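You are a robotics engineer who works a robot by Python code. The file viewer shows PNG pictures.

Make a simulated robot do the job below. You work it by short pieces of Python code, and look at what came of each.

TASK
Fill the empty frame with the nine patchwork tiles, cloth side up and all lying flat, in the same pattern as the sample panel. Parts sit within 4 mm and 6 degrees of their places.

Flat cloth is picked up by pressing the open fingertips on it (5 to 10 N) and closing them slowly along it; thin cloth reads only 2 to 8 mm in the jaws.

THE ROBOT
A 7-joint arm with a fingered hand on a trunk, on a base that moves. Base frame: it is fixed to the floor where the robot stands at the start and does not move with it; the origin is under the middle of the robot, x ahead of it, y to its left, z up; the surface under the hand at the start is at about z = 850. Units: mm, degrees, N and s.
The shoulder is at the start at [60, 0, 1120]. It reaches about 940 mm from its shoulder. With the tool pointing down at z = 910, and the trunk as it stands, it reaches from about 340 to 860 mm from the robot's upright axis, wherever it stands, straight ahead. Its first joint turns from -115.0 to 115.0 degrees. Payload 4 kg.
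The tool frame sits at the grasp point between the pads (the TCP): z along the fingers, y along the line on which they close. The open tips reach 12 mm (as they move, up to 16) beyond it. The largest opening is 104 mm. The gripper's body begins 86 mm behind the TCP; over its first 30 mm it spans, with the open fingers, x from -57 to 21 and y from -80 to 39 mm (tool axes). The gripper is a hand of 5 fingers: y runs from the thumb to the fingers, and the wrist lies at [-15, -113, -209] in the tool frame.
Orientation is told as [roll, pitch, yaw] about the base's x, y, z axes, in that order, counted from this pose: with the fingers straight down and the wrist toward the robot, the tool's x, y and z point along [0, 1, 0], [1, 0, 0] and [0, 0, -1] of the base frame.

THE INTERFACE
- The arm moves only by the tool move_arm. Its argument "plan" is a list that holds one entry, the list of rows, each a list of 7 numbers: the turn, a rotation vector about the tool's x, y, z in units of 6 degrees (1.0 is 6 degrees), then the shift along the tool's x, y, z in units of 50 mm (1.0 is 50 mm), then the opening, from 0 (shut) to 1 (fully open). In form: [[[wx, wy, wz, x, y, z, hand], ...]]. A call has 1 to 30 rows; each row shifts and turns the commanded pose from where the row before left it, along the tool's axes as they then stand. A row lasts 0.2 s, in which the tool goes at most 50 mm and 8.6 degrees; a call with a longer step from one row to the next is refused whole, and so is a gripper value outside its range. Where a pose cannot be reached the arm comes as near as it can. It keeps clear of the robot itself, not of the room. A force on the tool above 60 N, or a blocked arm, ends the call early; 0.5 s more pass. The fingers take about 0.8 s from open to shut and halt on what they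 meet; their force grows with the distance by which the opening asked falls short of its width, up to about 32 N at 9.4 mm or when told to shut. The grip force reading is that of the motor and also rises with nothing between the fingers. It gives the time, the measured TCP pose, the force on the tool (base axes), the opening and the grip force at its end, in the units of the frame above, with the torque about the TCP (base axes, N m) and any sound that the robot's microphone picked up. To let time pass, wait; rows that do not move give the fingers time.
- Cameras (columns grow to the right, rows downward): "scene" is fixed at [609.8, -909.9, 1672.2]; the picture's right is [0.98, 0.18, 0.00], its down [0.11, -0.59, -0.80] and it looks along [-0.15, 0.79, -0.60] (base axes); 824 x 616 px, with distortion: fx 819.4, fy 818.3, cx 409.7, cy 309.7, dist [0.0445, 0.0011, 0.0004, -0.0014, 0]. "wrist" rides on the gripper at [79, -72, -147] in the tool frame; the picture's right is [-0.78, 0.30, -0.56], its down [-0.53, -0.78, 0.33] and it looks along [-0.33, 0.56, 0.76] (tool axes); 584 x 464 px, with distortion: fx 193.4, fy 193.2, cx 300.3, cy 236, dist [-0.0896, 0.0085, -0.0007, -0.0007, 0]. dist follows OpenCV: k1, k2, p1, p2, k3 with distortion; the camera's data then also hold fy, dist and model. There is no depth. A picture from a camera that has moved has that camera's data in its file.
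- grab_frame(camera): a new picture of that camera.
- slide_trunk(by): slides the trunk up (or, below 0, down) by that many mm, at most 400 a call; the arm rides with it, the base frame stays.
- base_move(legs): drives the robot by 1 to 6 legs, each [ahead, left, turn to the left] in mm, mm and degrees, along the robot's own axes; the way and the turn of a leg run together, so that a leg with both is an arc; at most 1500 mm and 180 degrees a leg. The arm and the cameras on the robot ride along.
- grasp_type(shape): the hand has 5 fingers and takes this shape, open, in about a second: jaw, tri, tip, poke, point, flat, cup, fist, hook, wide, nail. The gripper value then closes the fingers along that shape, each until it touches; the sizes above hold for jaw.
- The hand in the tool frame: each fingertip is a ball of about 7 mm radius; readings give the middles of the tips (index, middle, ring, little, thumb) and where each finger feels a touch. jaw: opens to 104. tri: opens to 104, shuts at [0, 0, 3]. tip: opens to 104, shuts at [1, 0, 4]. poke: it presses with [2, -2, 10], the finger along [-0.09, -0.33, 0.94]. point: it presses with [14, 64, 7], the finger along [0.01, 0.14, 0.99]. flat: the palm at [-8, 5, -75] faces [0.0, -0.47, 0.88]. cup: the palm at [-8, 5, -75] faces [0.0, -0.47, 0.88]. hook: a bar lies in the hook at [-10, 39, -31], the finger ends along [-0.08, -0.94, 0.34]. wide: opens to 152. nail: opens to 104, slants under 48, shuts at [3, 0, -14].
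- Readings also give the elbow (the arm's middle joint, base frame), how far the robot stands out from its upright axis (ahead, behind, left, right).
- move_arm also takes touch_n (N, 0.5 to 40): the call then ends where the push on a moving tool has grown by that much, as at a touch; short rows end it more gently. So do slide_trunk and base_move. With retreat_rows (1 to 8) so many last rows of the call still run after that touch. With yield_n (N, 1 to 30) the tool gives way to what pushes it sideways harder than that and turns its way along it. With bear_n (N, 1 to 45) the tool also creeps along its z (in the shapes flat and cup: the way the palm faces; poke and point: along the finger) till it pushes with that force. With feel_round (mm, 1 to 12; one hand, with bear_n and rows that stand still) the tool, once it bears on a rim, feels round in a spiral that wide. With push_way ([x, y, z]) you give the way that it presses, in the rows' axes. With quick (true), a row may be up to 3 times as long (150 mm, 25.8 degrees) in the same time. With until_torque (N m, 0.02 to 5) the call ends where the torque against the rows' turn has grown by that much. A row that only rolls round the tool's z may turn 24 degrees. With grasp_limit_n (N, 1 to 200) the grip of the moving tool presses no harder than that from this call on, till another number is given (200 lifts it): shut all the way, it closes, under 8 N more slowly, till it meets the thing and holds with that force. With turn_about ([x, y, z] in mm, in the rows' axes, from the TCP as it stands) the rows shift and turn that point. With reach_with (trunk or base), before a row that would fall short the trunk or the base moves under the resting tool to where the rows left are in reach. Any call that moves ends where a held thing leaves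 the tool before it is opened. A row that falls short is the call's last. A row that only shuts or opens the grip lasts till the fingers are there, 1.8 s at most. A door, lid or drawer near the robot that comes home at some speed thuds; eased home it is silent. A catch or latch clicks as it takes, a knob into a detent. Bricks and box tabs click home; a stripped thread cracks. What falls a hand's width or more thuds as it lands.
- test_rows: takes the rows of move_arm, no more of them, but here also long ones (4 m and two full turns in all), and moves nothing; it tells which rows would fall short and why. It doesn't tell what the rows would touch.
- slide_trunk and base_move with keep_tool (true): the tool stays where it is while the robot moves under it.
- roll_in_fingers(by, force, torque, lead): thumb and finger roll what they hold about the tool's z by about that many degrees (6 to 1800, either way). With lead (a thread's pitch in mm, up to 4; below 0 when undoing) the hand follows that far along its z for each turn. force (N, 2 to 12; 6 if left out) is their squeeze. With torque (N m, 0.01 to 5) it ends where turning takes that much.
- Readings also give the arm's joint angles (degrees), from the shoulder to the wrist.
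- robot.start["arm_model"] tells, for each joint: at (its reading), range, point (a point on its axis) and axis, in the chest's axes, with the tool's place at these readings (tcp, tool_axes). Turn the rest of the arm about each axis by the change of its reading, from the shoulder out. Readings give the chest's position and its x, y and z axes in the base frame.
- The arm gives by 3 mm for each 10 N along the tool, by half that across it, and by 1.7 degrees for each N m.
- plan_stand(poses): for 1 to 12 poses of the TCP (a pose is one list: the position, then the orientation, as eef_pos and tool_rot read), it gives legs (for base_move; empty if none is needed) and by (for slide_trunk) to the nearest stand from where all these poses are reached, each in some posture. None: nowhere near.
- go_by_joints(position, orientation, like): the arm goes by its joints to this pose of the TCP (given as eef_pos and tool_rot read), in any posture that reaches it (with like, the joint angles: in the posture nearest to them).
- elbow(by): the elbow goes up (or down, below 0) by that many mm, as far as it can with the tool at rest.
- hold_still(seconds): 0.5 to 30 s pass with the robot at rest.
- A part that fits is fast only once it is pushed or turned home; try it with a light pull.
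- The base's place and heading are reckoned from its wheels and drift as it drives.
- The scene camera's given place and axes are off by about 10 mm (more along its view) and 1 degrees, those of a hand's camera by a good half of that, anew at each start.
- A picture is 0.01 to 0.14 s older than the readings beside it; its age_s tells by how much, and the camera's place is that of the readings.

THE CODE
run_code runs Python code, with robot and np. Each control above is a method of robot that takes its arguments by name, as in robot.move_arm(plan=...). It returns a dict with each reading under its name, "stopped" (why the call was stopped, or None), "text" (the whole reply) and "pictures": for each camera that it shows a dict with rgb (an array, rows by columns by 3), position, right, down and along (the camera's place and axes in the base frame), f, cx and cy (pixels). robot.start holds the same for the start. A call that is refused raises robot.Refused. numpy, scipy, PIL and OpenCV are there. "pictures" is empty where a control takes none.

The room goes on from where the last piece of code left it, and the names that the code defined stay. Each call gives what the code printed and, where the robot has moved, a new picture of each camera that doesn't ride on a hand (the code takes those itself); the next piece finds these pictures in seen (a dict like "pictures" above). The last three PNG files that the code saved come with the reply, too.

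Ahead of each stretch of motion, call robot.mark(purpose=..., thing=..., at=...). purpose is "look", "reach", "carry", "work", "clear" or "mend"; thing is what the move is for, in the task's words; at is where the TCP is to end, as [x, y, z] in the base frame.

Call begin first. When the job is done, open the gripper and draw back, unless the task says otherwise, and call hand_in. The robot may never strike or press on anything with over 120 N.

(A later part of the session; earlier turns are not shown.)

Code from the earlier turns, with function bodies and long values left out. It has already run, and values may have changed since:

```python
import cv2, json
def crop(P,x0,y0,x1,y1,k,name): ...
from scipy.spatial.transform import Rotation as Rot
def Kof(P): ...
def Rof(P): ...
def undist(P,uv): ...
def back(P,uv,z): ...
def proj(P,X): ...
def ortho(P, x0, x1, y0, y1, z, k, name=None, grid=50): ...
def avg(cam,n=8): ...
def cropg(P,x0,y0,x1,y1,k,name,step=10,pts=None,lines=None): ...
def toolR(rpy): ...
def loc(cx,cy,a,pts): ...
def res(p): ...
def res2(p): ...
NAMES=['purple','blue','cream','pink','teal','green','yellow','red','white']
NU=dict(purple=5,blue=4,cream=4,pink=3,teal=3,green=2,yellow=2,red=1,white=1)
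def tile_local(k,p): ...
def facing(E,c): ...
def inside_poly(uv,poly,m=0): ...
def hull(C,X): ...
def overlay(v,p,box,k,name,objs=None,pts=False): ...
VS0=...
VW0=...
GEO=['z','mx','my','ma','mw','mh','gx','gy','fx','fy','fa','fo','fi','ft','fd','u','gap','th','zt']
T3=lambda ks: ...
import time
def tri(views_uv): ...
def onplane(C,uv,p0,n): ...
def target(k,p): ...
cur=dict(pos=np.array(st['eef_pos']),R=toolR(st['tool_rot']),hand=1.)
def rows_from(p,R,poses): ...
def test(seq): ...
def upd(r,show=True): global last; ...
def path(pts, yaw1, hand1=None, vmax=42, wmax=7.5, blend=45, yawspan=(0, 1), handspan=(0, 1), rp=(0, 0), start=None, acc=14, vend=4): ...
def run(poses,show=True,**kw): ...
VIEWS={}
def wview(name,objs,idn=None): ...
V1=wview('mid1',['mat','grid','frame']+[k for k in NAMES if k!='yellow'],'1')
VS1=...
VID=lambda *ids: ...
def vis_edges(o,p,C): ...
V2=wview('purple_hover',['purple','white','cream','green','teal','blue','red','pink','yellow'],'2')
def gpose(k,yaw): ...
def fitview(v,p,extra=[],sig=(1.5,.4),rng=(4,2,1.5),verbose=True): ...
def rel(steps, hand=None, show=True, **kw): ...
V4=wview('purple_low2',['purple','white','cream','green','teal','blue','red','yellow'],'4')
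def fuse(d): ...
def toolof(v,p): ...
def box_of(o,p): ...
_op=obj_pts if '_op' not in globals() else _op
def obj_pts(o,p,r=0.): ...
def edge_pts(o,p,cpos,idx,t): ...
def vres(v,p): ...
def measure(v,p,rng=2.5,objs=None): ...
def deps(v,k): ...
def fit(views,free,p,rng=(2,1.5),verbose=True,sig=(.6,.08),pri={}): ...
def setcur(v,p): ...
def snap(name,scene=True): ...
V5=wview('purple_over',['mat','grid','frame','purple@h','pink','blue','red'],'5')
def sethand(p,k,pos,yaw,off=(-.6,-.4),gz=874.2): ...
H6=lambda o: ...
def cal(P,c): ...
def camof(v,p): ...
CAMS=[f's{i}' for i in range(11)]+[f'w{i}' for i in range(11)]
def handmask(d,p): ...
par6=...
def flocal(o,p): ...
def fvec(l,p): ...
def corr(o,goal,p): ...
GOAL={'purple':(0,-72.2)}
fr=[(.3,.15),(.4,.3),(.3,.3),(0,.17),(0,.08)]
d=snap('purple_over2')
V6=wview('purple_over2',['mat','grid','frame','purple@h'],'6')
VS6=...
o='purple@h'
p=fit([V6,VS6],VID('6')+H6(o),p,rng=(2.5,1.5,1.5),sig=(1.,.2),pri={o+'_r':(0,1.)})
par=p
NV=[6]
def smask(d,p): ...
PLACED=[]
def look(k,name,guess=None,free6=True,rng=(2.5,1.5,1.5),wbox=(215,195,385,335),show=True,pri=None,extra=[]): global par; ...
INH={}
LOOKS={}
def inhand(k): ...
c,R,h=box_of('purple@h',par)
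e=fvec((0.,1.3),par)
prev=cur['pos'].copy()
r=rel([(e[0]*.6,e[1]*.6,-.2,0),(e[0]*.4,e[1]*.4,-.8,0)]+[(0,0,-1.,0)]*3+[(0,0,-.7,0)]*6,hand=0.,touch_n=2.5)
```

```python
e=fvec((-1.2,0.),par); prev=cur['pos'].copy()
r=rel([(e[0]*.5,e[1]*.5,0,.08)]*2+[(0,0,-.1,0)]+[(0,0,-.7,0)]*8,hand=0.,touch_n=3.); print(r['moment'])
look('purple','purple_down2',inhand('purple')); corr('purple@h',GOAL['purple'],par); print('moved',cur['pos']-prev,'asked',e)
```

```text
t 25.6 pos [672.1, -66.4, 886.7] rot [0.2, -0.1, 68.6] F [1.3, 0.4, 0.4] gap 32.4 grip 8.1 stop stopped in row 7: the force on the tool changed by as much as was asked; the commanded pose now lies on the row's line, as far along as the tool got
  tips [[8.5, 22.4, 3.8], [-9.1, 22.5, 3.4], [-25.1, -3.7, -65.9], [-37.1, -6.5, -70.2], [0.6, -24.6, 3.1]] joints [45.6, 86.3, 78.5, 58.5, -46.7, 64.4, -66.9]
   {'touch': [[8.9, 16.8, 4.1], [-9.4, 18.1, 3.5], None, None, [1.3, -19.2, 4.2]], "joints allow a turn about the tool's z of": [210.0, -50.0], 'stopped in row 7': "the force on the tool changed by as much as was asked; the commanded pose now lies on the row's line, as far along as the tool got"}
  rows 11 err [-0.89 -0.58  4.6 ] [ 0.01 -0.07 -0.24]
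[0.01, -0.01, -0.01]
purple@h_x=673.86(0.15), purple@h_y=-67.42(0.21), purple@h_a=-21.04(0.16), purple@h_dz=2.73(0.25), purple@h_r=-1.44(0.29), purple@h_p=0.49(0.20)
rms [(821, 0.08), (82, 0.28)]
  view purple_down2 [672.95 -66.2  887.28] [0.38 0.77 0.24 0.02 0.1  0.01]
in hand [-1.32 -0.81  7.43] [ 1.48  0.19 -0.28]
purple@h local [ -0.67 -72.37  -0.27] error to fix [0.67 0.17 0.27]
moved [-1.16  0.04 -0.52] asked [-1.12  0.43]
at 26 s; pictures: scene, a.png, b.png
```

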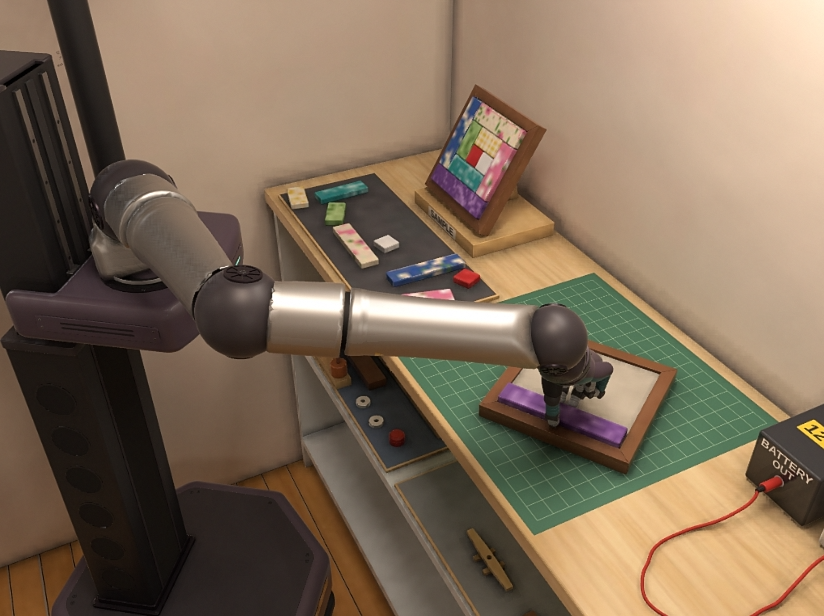

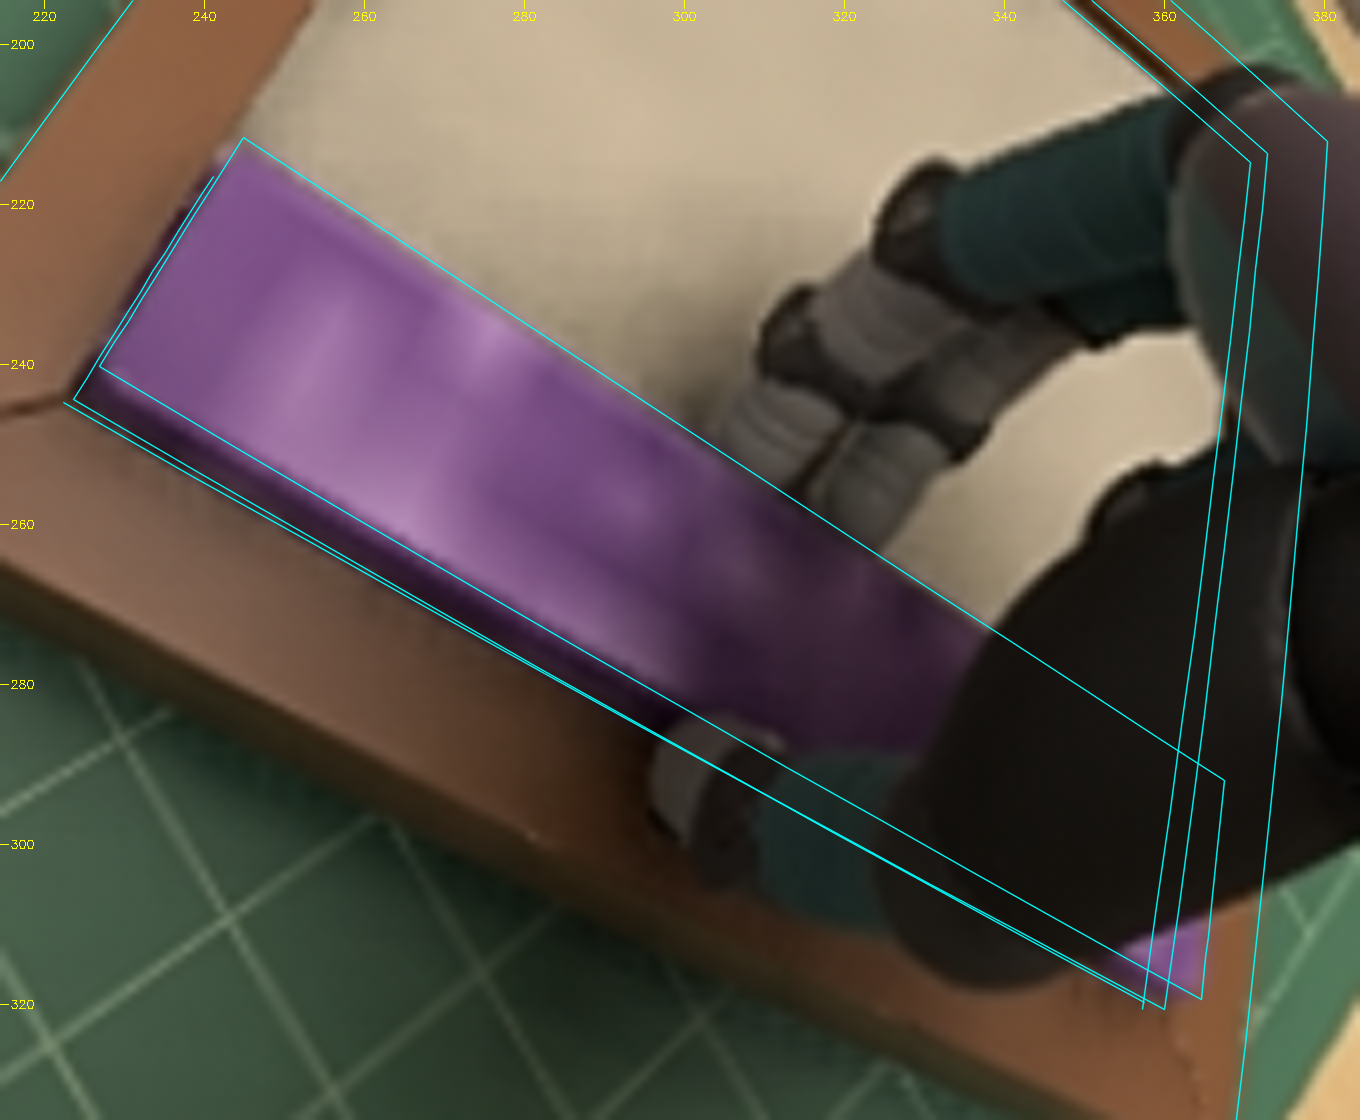

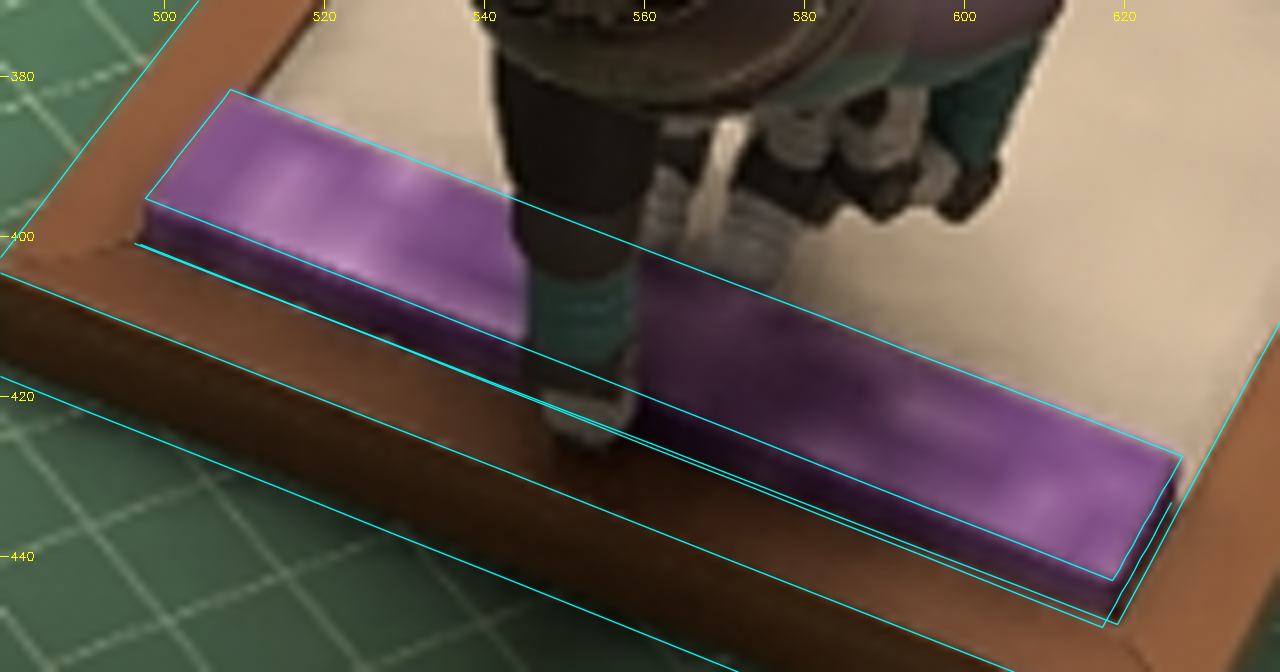

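```python
robot.mark(purpose='clear',thing='purple patchwork tile',at=[673,-66,930])
r=rel([(0,0,0,0,.33),(0,0,0,0,.37),(0,0,.5,0,.43)])
def gfix(k):
    g=inhand(k)
    def f(p,pos,R):
        o=k+'@h'; p[o+'_dz']=1.; p[o+'_r']=0; p[o+'_p']=0
    return f
look('purple','purple_rel',gfix('purple'),rng=(3.5,2,1.5)); corr('purple@h',GOAL['purple'],par)
```

```text
t 27.3 pos [671.9, -66.4, 886.8] rot [0.2, 0.0, 68.7] F [0.8, -0.1, -0.1] gap 44.5 grip 0.1 stop None
  tips [[9.3, 29.0, 4.3], [-9.7, 29.1, 4.1], [-25.2, -6.9, -56.1], [-35.8, -8.4, -62.1], [-0.1, -29.8, 2.7]] joints [45.6, 86.3, 78.5, 58.5, -46.7, 64.3, -66.9]
   {"joints allow a turn about the tool's z of": [210.0, -50.0]}
  rows 3 err [-1.05 -0.2  -0.98] [-0.07 -0.08  0.02]
purple@h_x=674.00(0.16), purple@h_y=-66.59(0.33), purple@h_a=-20.37(0.28), purple@h_dz=0.83(0.37), purple@h_r=-1.79(0.28), purple@h_p=0.54(0.30)
rms [(858, 0.09), (84, 0.28)]
  view purple_rel [672.61 -66.02 887.5 ] [ 0.25  0.97  0.37  0.03  0.06 -0.  ]
in hand [-1.55 -0.04  9.55] [ 1.87  0.27 -0.92]
purple@h local [ -0.84 -71.55   0.4 ] error to fix [ 0.84 -0.65 -0.4 ]
at 27 s; pictures: scene, a.png, b.png
```

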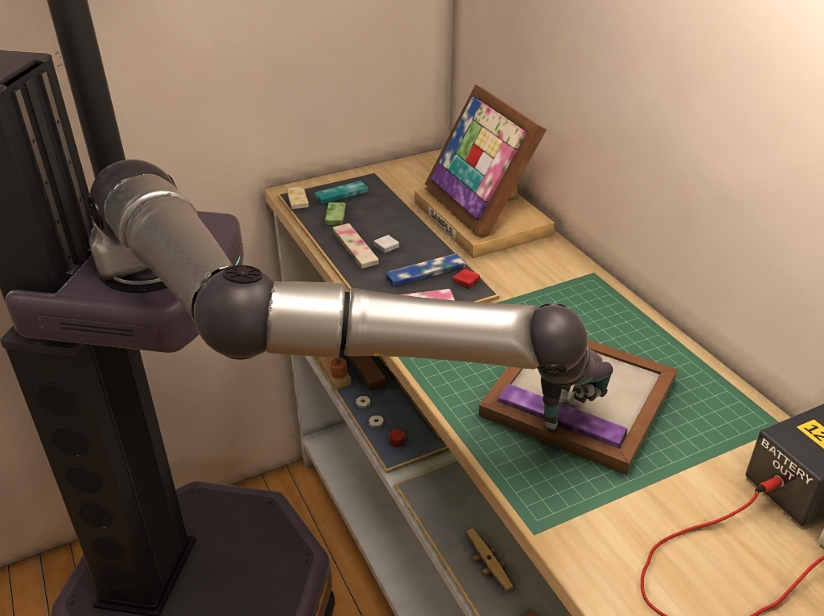

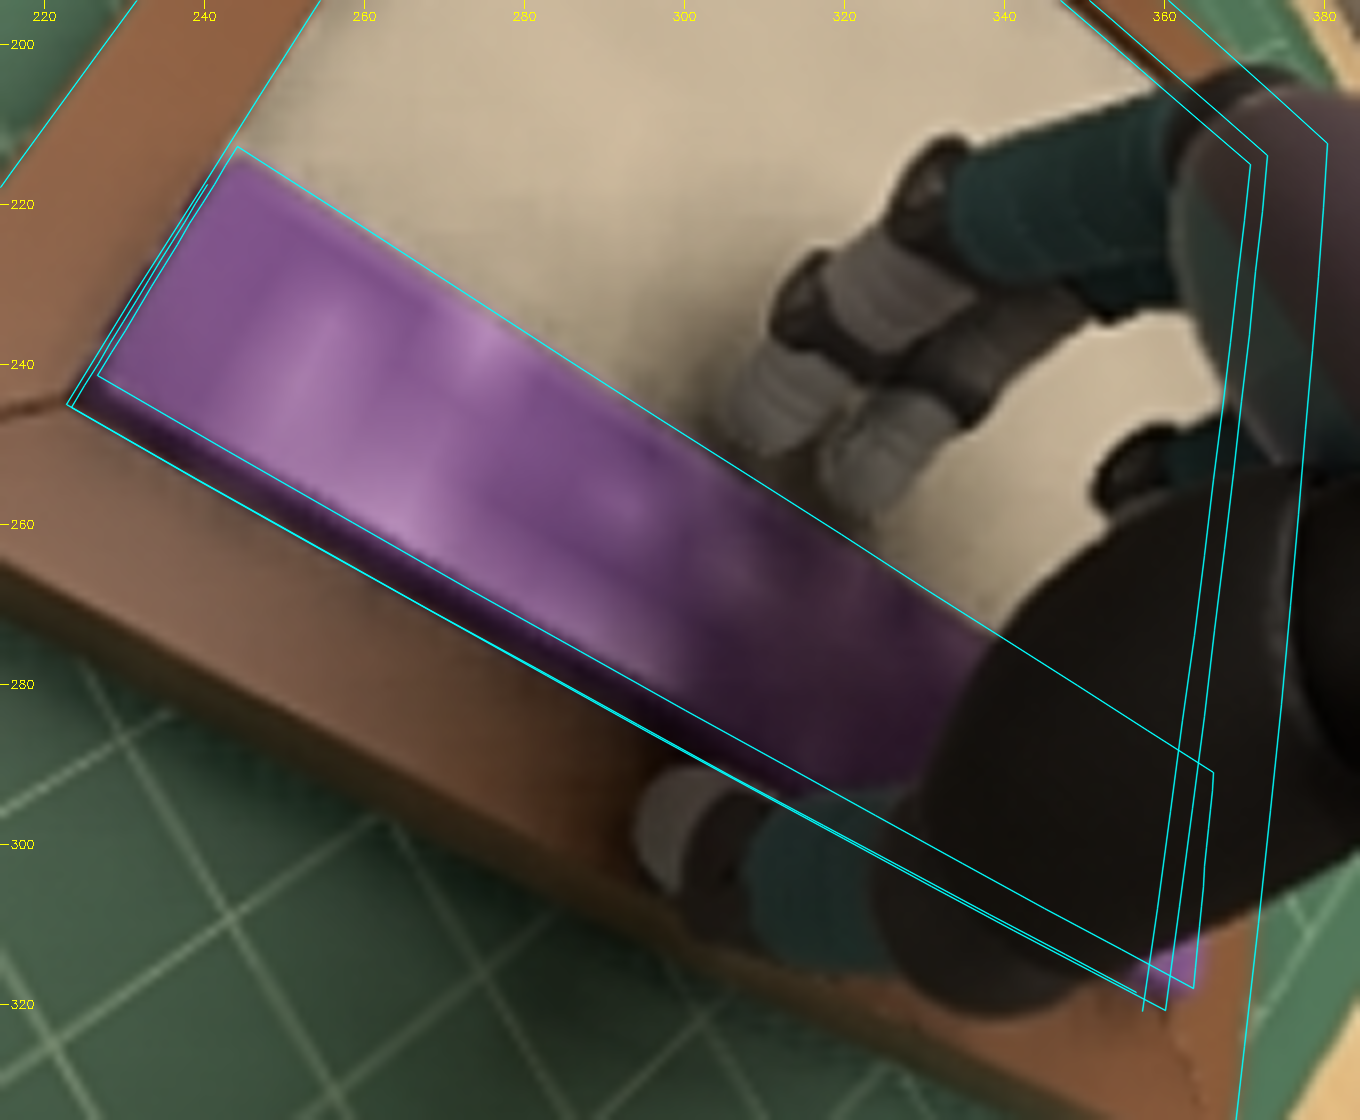

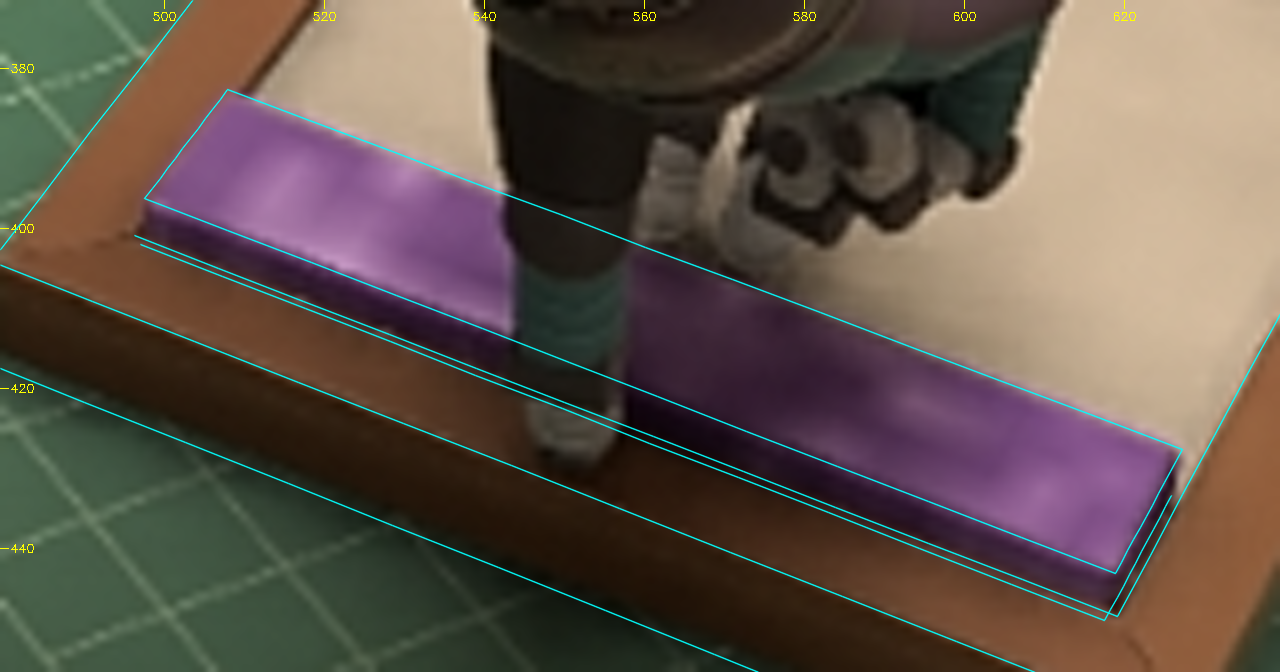

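```python
def placed(k):
    for s in('_x','_y','_a'): par[k+'@f'+s]=par[k+'@h'+s]
    PLACED.append(k); TRAY.remove(k)
TRAY=list(NAMES); placed('purple')
def go(poses,**kw):
    t=robot.test_rows(plan=[rows_from(cur['pos'],cur['R'],poses)])['text'].split('\n')[0]
    if 'every row is in reach' not in t: print('NOT RUN:',t); return None
    r=run(poses,**kw); print('  elbow',r['elbow']); return r
def reach(k,yaw,hand=.46,zh=900,zt=940,**kw):
    c,R=gpose(k,yaw); x,y=cur['pos'][:2]
    robot.mark(purpose='reach',thing=k+' patchwork tile',at=[float(c[0]),float(c[1]),874.])
    return go(path([(x,y,zt),(c[0],c[1],zt+10),(c[0],c[1],zh)],yaw,hand,blend=35,yawspan=(.06,.93),handspan=(.15,.6),**kw))
def hover(k,name,box=(200,190,400,360)):
    global par
    d=snap(name); NV[0]+=1; i=str(NV[0])
    v=wview(name,['mat','grid']+TRAY,i); v['occ']=['frame']
    par=fit([v],VID(i),par,rng=(3.5,2,1.5),sig=(1.,.2)); setcur(v,par); LOOKS[name]=(v,None); print(cur['rpy'])
    overlay(v,par,box,int(1300/(box[2]-box[0])),'a.png'); return v
r=reach('blue',par['blue_a']+90)
if r: hover('blue','blue_hover',(100,120,420,400))
```

```text
t 32.8 pos [425.8, 279.9, 898.7] rot [-0.2, -0.3, -54.6] F [0.2, -0.6, -0.1] gap 47.8 grip 0.0 stop None
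  tips [[8.1, 30.2, 4.5], [-9.9, 30.8, 4.3], [-24.8, -7.3, -55.3], [-35.7, -8.8, -62.1], [-0.2, -31.8, 2.5]] joints [-51.5, 43.1, 0.3, 97.4, -42.5, 59.7, 134.9]
   {"joints allow a turn about the tool's z of": [120.0, -360.0]}
  rows 22 err [-1.42  0.84 -1.3 ] [-0.36 -0.01  0.09]
  elbow [209.2, 189.0, 1377.4]

rms [(669, 0.18)]
  view blue_hover [426.03 278.46 898.8 ] [-0.05 -1.04 -0.52  0.2  -0.18  0.16]
[  0.11  -0.29 -54.39]
at 33 s; pictures: scene, a.png
```

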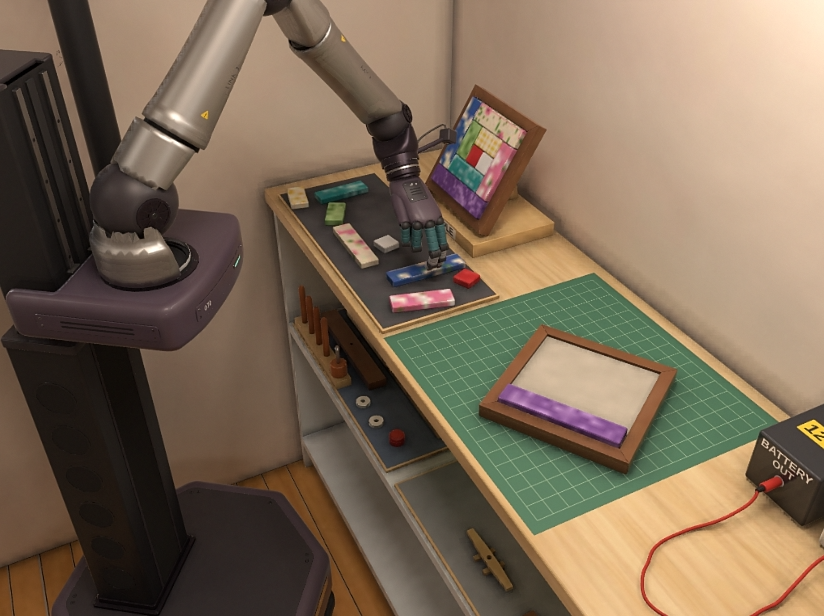

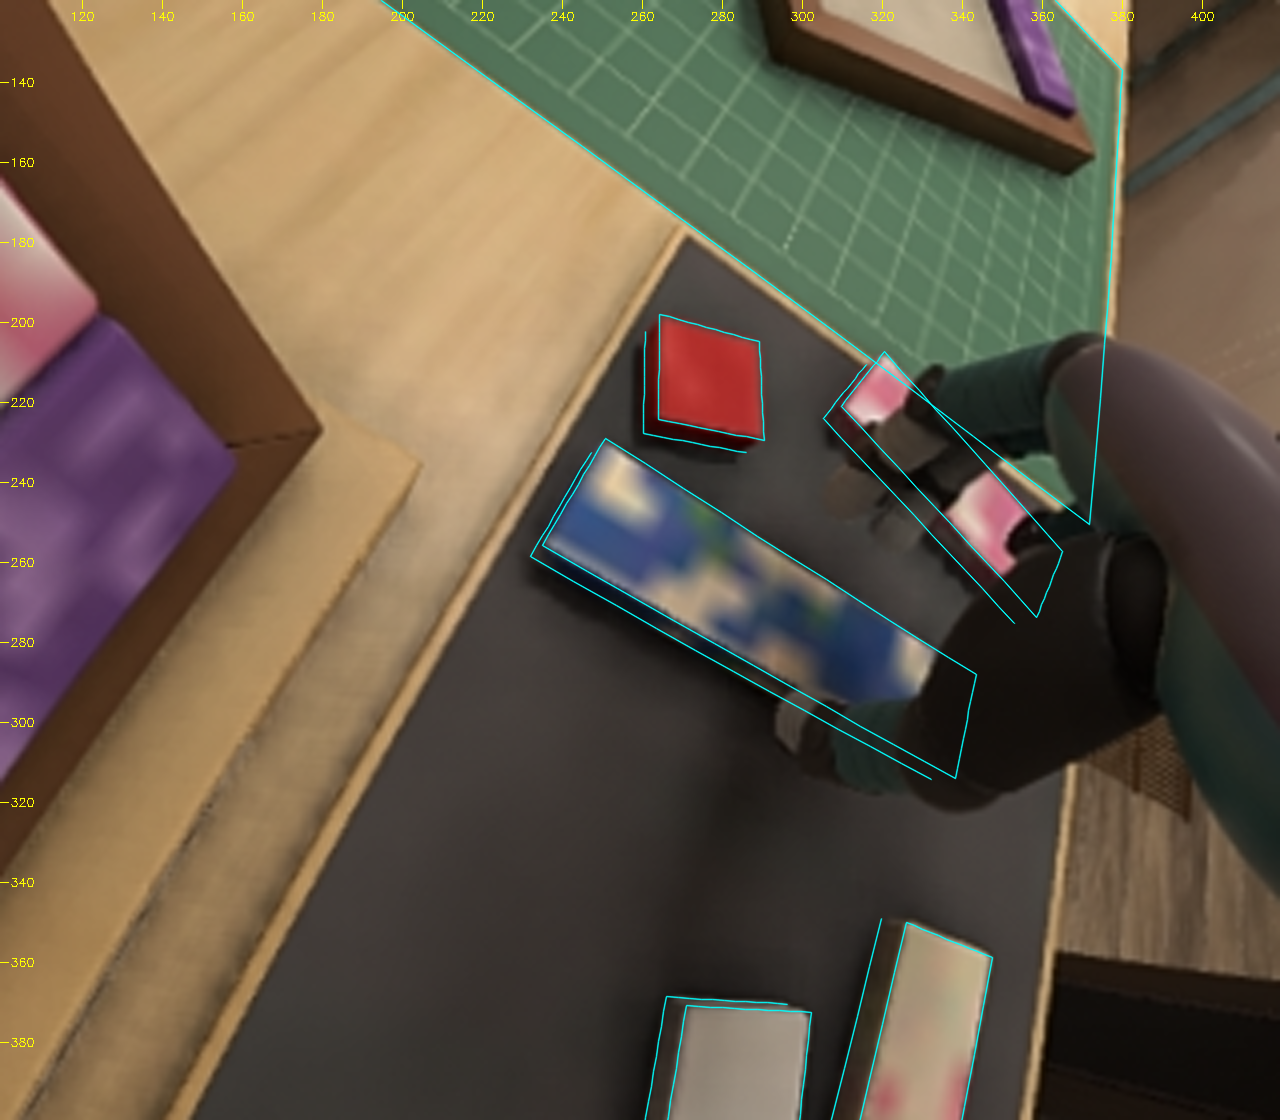

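```python
GZ=874.4
def grasp(k,yaw,gz=GZ,hand=None,lim=8):
    c,R=gpose(k,yaw); p0=cur['pos'].copy(); t=np.array([c[0],c[1],gz]); h=cur['hand'] if hand is None else hand
    poses=[]
    for a,b in ((.35,.15),(.75,.42),(1,.7),(1,.9),(1,1)):
        q=p0+(t-p0)*[a,a,b]; Q=Rot.from_rotvec(a*Rot.from_matrix(R@cur['R'].T).as_rotvec()).as_matrix()@cur['R']
        poses.append((q,Q,cur['hand']+(h-cur['hand'])*a))
    poses+=[(t,R,h),(t,R,0.)]
    r=run(poses,grasp_limit_n=lim); d=snap(k+'_grip'); 
    NV[0]+=1; v=wview(k+'_grip',['mat','grid']+[q for q in TRAY if q!=k],str(NV[0])); v['occ']=['frame',k]
    global par
    par=fit([v],VID(v['id']),par,rng=(3,1.5),sig=(1.,.2)); setcur(v,par); LOOKS[k+'_grip']=(v,None)
    cen,B,hs=box_of(k,par); l=(cen-cur['pos'])@cur['R']; l[1]=-.6
    nb=Rot.from_matrix(cur['R'].T@B).as_matrix(); INH[k]=(l,nb); print('in hand (expected)',l)
    return r
def carry(k,goal,yaw,dz,zt=940,**kw):
    G=np.array([par['fx'],par['fy']])+fvec(goal,par); R=toolR([0,0,yaw]); off=R@INH[k][0]
    t=np.array([G[0]-off[0],G[1]-off[1],par['ft']-par['fd']+par['th']/2-off[2]]); x,y=cur['pos'][:2]
    robot.mark(purpose='carry',thing=k+' patchwork tile',at=[float(a) for a in t])
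    return go(path([(x,y,zt-5),(t[0],t[1],zt+5),(t[0],t[1],t[2]+dz)],yaw,0.,blend=35,yawspan=(.08,.88),acc=10,vend=2.5,**kw))
SCN={'after_purple':VIEWS['blue_hover']['s']}
GOAL['blue']=(-72.2,17.9)
r=grasp('blue',par['blue_a']+90)
if 30<r['finger_gap']<37:
    r=carry('blue',GOAL['blue'],par['fa'],17)
    look('blue','blue_over',inhand('blue'),rng=(3,2,1.5)); corr('blue@h',GOAL['blue'],par)
    crop(VIEWS['blue_over']['w'],0,0,584,464,2.2,'c.png')
```

```text
t 35.8 pos [427.1, 279.4, 873.8] rot [-0.1, 0.2, -54.9] F [-0.8, -1.2, 0.9] gap 31.9 grip 8.0 stop None
  tips [[9.1, 22.5, 3.9], [-8.1, 23.4, 3.8], [-25.2, -7.3, -61.0], [-35.8, -8.2, -66.6], [-0.2, -24.0, 2.3]] joints [-51.5, 46.0, -0.4, 97.0, -42.9, 57.3, 136.6]
   {'mean force': [0.02, 0.22, 0.23], 'touch': [[8.5, 17.4, 4.4], [-8.9, 16.6, 3.6], None, None, [-0.5, -18.5, 4.2]], "joints allow a turn about the tool's z of": [120.0, -60.0]}
  rows 7 err [-0.12  0.34 -0.6 ] [ 0.11  0.2  -0.21]

rms [(607, 0.18)]
  view blue_grip [427.64 276.52 875.19] [ 0.29 -2.51  0.07  0.12 -0.32  0.15]
in hand (expected) [ 0.51 -0.6   8.3 ]
t 39.0 pos [639.9, 42.3, 902.1] rot [-0.4, 0.1, -20.8] F [-0.6, 1.1, -1.0] gap 31.9 grip 7.9 stop None
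  tips [[9.1, 22.5, 3.9], [-8.7, 22.9, 3.8], [-25.5, -3.6, -66.1], [-36.5, -4.9, -71.0], [-0.2, -24.0, 2.3]] joints [-12.2, 43.8, -5.1, 95.2, -59.7, 16.6, 84.6]
   {'touch': [[9.4, 17.5, 4.8], [-8.9, 17.4, 4.6], None, None, [1.0, -18.1, 4.7]], "joints allow a turn about the tool's z of": [140.0, -170.0]}
  rows 14 err [ 0.53  0.64 -0.31] [-0.34  0.24 -0.03]
  elbow [297.7, 51.2, 1373.9]
blue@h_x=639.18(0.25), blue@h_y=43.19(0.58), blue@h_a=-110.24(0.26), blue@h_dz=16.43(0.43), blue@h_r=-3.57(0.50), blue@h_p=0.10(0.46)
rms [(781, 0.24), (28, 0.21)]
  view blue_over [640.47  42.37 901.65] [ 0.87  0.13 -0.67 -0.01 -0.06  0.02]
in hand [ 0.37 -1.49  8.1 ] [ 3.52  0.49 -0.55]
blue@h local [-72.32  18.76   0.52] error to fix [ 0.12 -0.86 -0.52]
at 39 s; pictures: scene, a.png, b.png, c.png
```

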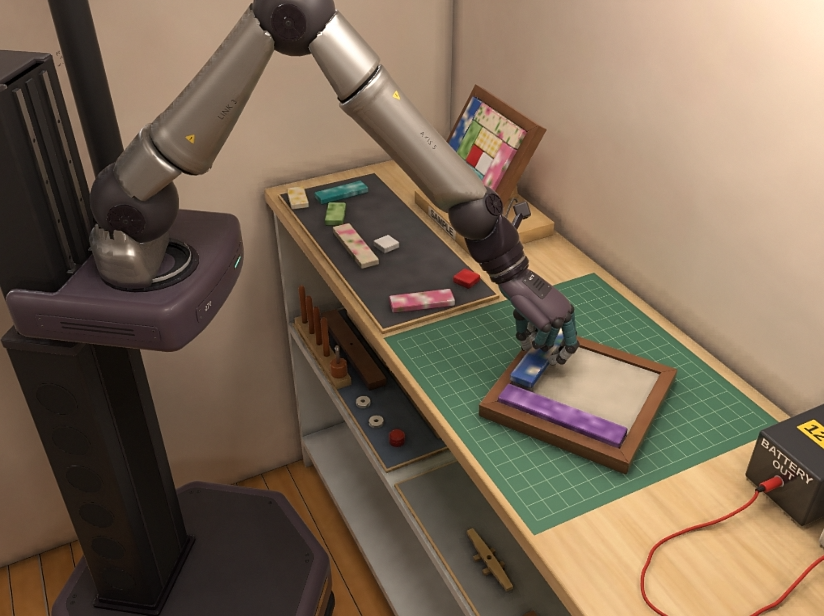

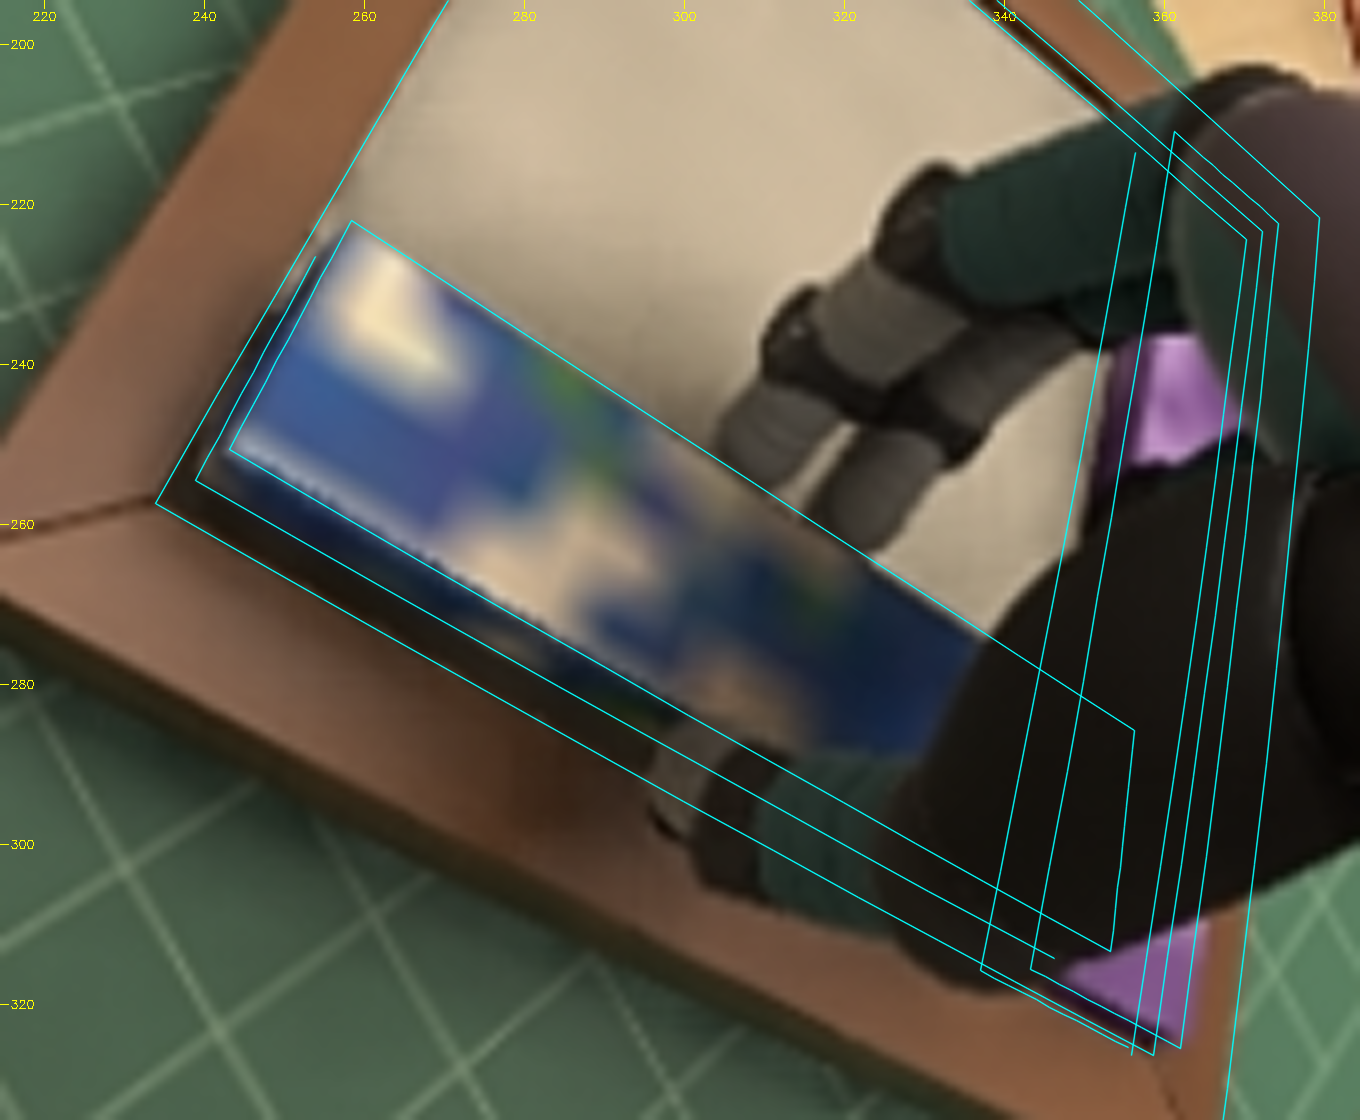

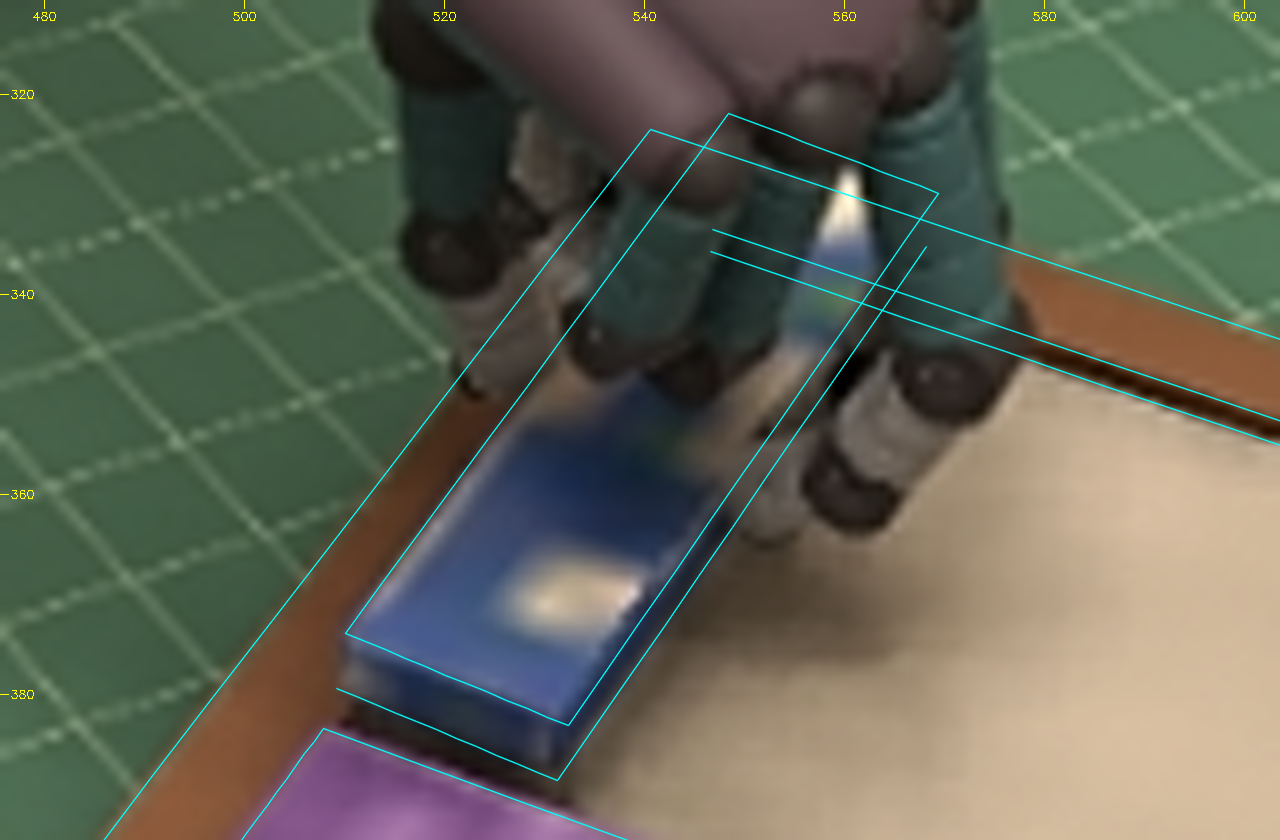

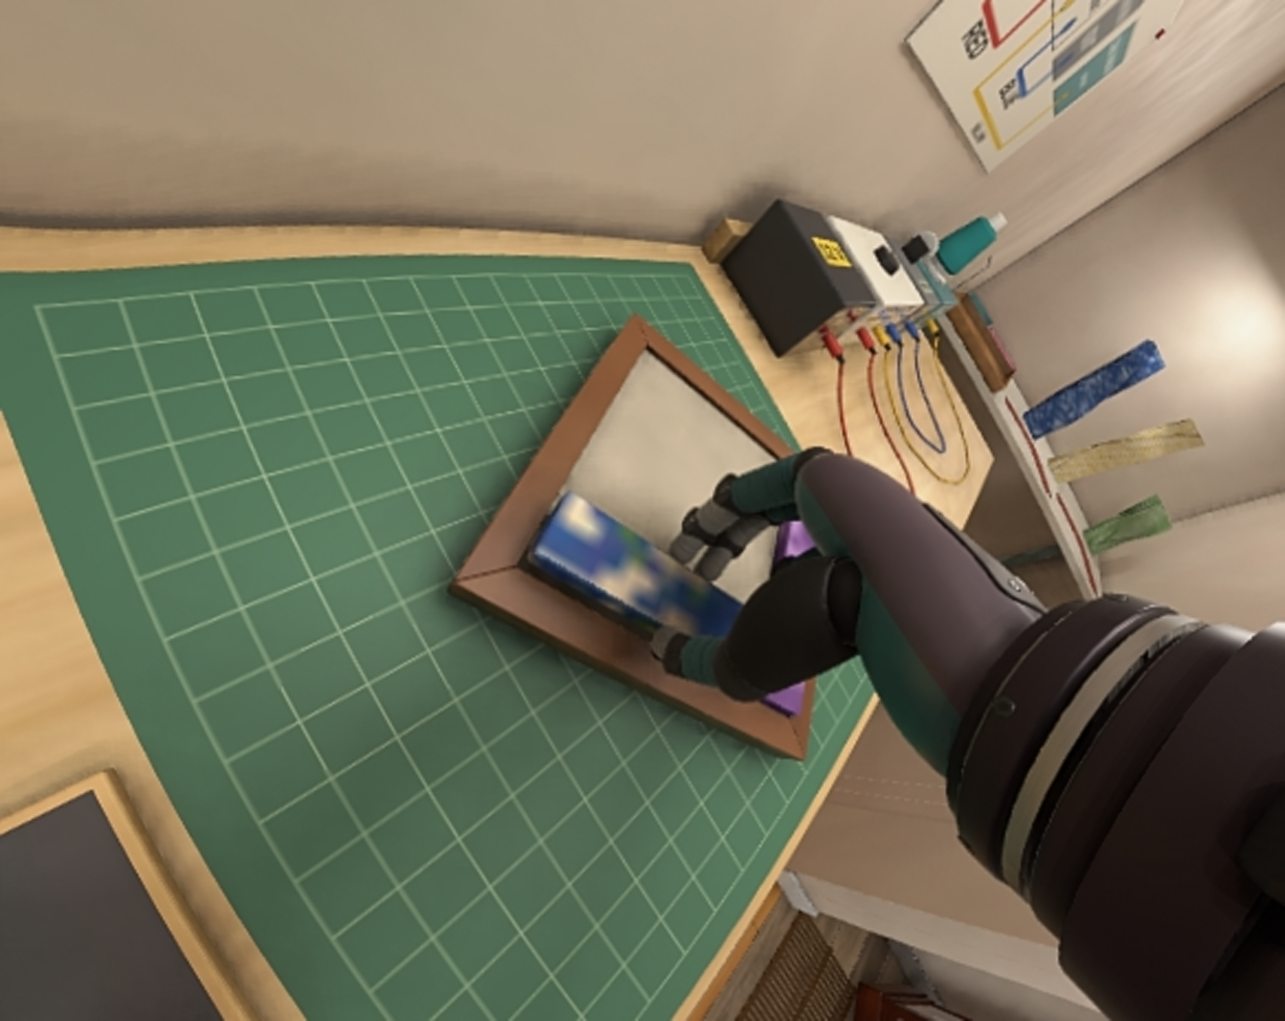

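```python
def tile_local(k,p):
    return (NU[k]*p['u']-p['gap'])/2,(p['u']-p['gap'])/2
def edge_pts(o,p,cpos,idx,t):
    if o in('mat','grid'):
        E=_op(o,p)[idx]; return E[:,0]+(E[:,1]-E[:,0])*t[:,None]
    if o=='frame':
        E=_op(o,p)[idx]; e=E[:,1]-E[:,0]; X=E[:,0]+e*t[:,None]; e=e/np.linalg.norm(e,axis=1)[:,None]; up=np.array([0,0,1.])
        ns=np.cross(e,up)*np.where(idx>=8,-1,1)[:,None]; r=p.get('fr',0.); top=(idx//4)%2==0; b=(ns+up)/2**.5
        vd=cpos-X; m=np.cross(e,vd); m/=np.linalg.norm(m,axis=1)[:,None]; m*=np.sign((m*b).sum(1))[:,None]
        crease=(ns*vd).sum(1)>0
        Y=X-r*(ns+up)+r*np.where(crease[:,None],b,m)-crease[:,None]*ns*p.get('fc',0.)
        return np.where(top[:,None],Y,X)
    r=p['rr']; EE=obj_pts(o,p,r); E=EE[idx]; e=E[:,1]-E[:,0]; X=E[:,0]+e*t[:,None]; e=e/np.linalg.norm(e,axis=1)[:,None]
    up=EE[0,0]-EE[4,0]; up/=np.linalg.norm(up); ns=np.cross(e,up); b=(ns+np.where(idx<4,1,-1)[:,None]*up)/2**.5
    vd=cpos-X; m=np.cross(e,vd); m/=np.linalg.norm(m,axis=1)[:,None]; m*=np.sign((m*b).sum(1))[:,None]
    fa=(ns*vd).sum(1)/np.linalg.norm(vd,axis=1); crease=(idx<4)&(fa>.12)
    m[(idx<4)&(fa>0)&~crease]=ns[(idx<4)&(fa>0)&~crease]
    return X+r*np.where(crease[:,None],b,m)-crease[:,None]*ns*p.get('cs',0.)
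def vres(v,p):
    C=camof(v,p); R=[]
    for o,M in v['meas']:
        idx=M[:,0].astype(int); X=edge_pts(o,p,C['position'],idx,M[:,1])
        w=np.full(len(M),.6 if o in('grid','mat') else 1.)
        if o not in('grid','mat','frame'):
            E=obj_pts(o,p); f=facing(E,C['position']); w=np.where((idx<4)&(f[idx%4]>0),.45,np.where(idx>=4,.6,1.))
        R.append(((proj(C,X)-M[:,2:4])*M[:,4:6]).sum(1)*w/.5)
    for vw,ii,uv,sd in v.get('tp',[]):
        pos,Rt=toolof(vw,p); R.append((proj(C,pos+VIEWS[vw['name']]['tips'][ii]@Rt.T)-uv).ravel()/sd)
    return np.concatenate(R) if R else np.zeros(0)
def deps(v,k):
    if k[0]=='v' and k[-2]=='_' and k[-1].isdigit():
        i=k[1:-2]; return v.get('id')==i or any(t[0]['id']==i for t in v.get('tp',[]))
    if k in CAMS: return (k[0]=='s')==(v['cam']=='scene')
    if '_' in k: return k.rsplit('_',1)[0] in v['objs']
    return True
Vrel=dict(LOOKS['purple_rel'][0]); Vrel['objs']=['mat','grid','frame','purple@f']; Vrel['occ']=[]
Vbh=LOOKS['blue_hover'][0]; Vbh['objs']=['mat','grid','frame','purple@f','blue','red','pink','cream','white']; Vbh['occ']=[]; Vbh['skip']=V5['skip']
Vbo,Sbo=LOOKS['blue_over']; Vbo['objs']=['mat','grid','frame','blue@h','purple@f']; Vbo['occ']=[]
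Sap=dict(cam='scene',P=SCN['after_purple'],objs=['purple@f'],occ=['frame'])
G3=GEO+['rr','fr','fc','cs']
p=dict(par); p.update({'fr':.5,'fc':0.,'cs':0.,'purple@f_dz':0.,'blue@h_r':0.})
ids=['0','1','2','4',Vrel['id'],Vbh['id'],Vbo['id']]
BUN=[VS0,VS1,VW0,V1,V2,V4,Vrel,Vbh,Vbo,Sbo,Sap]
PR0={'rr':(1.3,.5),'fr':(.7,.5),'fc':(0,.4),'cs':(0,.4)}
t0=time.time()
par7=fit(BUN,CAMS+G3+T3(NAMES+['purple@f'])+['purple@f_dz']+VID(*ids)+H6('blue@h'),p,rng=(2.,1.5),pri=dict(PR0,**{'blue@h_r':(0,.8),'blue@h_p':(0,.5)}),sig=(.7,.12)); print(time.time()-t0)
print(flocal('purple@f',par7),flocal('blue@h',par7))
overlay(Vbo,par7,(215,195,385,335),8,'a.png',objs=['frame','blue@h','purple@f']); overlay(Sap,par7,(485,370,645,465),9,'b.png',objs=['purple@f','frame']); cropg(Sap['P'],485,370,645,465,9,'c.png');
```

```text
s0=3.76(1.46), s1=3.52(0.95), s2=-21.26(4.09), s3=-0.04(0.13), s4=0.11(0.12), s5=0.59(0.05), s6=0.20(0.27), s7=-1.76(1.65), s8=0.62(1.82), s9=0.46(0.62), s10=0.00(0.10), w0=-10.00(0.30), w1=-0.64(0.33), w2=-22.39(0.65), w3=0.35(0.09), w4=-0.28(0.10), w5=0.04(0.07), w6=0.28(0.16), w7=-0.09(0.34), w8=-0.81(0.28), w9=-0.05(0.04), w10=0.01(0.01), z=851.13(0.47), mx=685.97(0.46), my=41.88(0.44), ma=36.63(0.07), mw=209.77(0.27), mh=219.83(0.29), gx=25.96(0.04), gy=25.28(0.03), fx=700.03(0.48), fy=-0.23(0.47), fa=-20.81(0.08), fo=109.99(0.19), fi=90.66(0.16), ft=875.89(0.50), fd=4.66(0.20), u=35.86(0.06), gap=0.76(0.06), th=12.54(0.30), zt=860.16(0.49), rr=2.04(0.26), fr=0.68(0.43), fc=-0.07(0.22), cs=-0.43(0.11), purple_x=357.19(0.46), purple_y=430.04(0.44), purple_a=-45.19(0.10), blue_x=426.65(0.38), blue_y=279.50(0.35), blue_a=-144.59(0.11), cream_x=282.78(0.42), cream_y=339.76(0.42), cream_a=-54.50(0.08), pink_x=434.82(0.39), pink_y=185.41(0.34), pink_a=21.18(0.21), teal_x=208.17(0.59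), teal_y=535.71(0.62), teal_a=39.07(0.10), green_x=218.07(0.52), green_y=447.36(0.53), green_a=-81.24(0.10), yellow_x=123.47(0.64), yellow_y=497.10(0.66), yellow_a=115.89(0.33), red_x=501.53(0.37), red_y=264.53(0.35), red_a=60.64(0.69), white_x=339.47(0.41), white_y=353.51(0.40), white_a=47.70(0.31), purple@f_x=673.44(0.53), purple@f_y=-67.94(0.52), purple@f_a=-20.96(0.13), purple@f_dz=0.77(0.26), blue@h_x=639.14(0.52), blue@h_y=43.60(0.82), blue@h_a=-110.62(0.28), blue@h_dz=14.88(0.48), blue@h_r=-1.53(0.62), blue@h_p=-0.14(0.40)
rms [(1359, 0.1), (197, 0.25), (769, 0.11), (678, 0.14), (907, 0.14), (850, 0.15), (824, 0.08), (902, 0.12), (792, 0.09), (26, 0.23), (107, 0.24)]
  view start [ 479.95    7.84 1133.64] [-0.16 -0.27  0.91 -0.01  0.13  0.  ]
  view mid1 [ 403.68  254.52 1029.09] [ 0.51  0.65 -0.02 -0.   -0.07  0.04]
  view purple_hover [355.55 428.06 909.47] [-0.46 -0.23 -0.08  0.04 -0.1  -0.02]
  view purple_low2 [357.46 431.01 870.02] [ 0.5  -0.34 -0.22 -0.02 -0.02  0.03]
  view purple_rel [671.94 -66.84 887.63] [-0.41  0.15  0.5   0.02  0.05 -0.05]
  view blue_hover [425.96 279.22 898.73] [-0.12 -0.28 -0.59  0.07 -0.03  0.  ]
  view blue_over [639.72  42.58 901.83] [ 0.12  0.34 -0.48 -0.   -0.01  0.01]
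48.430044174194336
[ -0.79 -72.74  -0.15] [-72.48  19.33   0.2 ]
at 39 s; pictures: a.png, b.png, c.png
```

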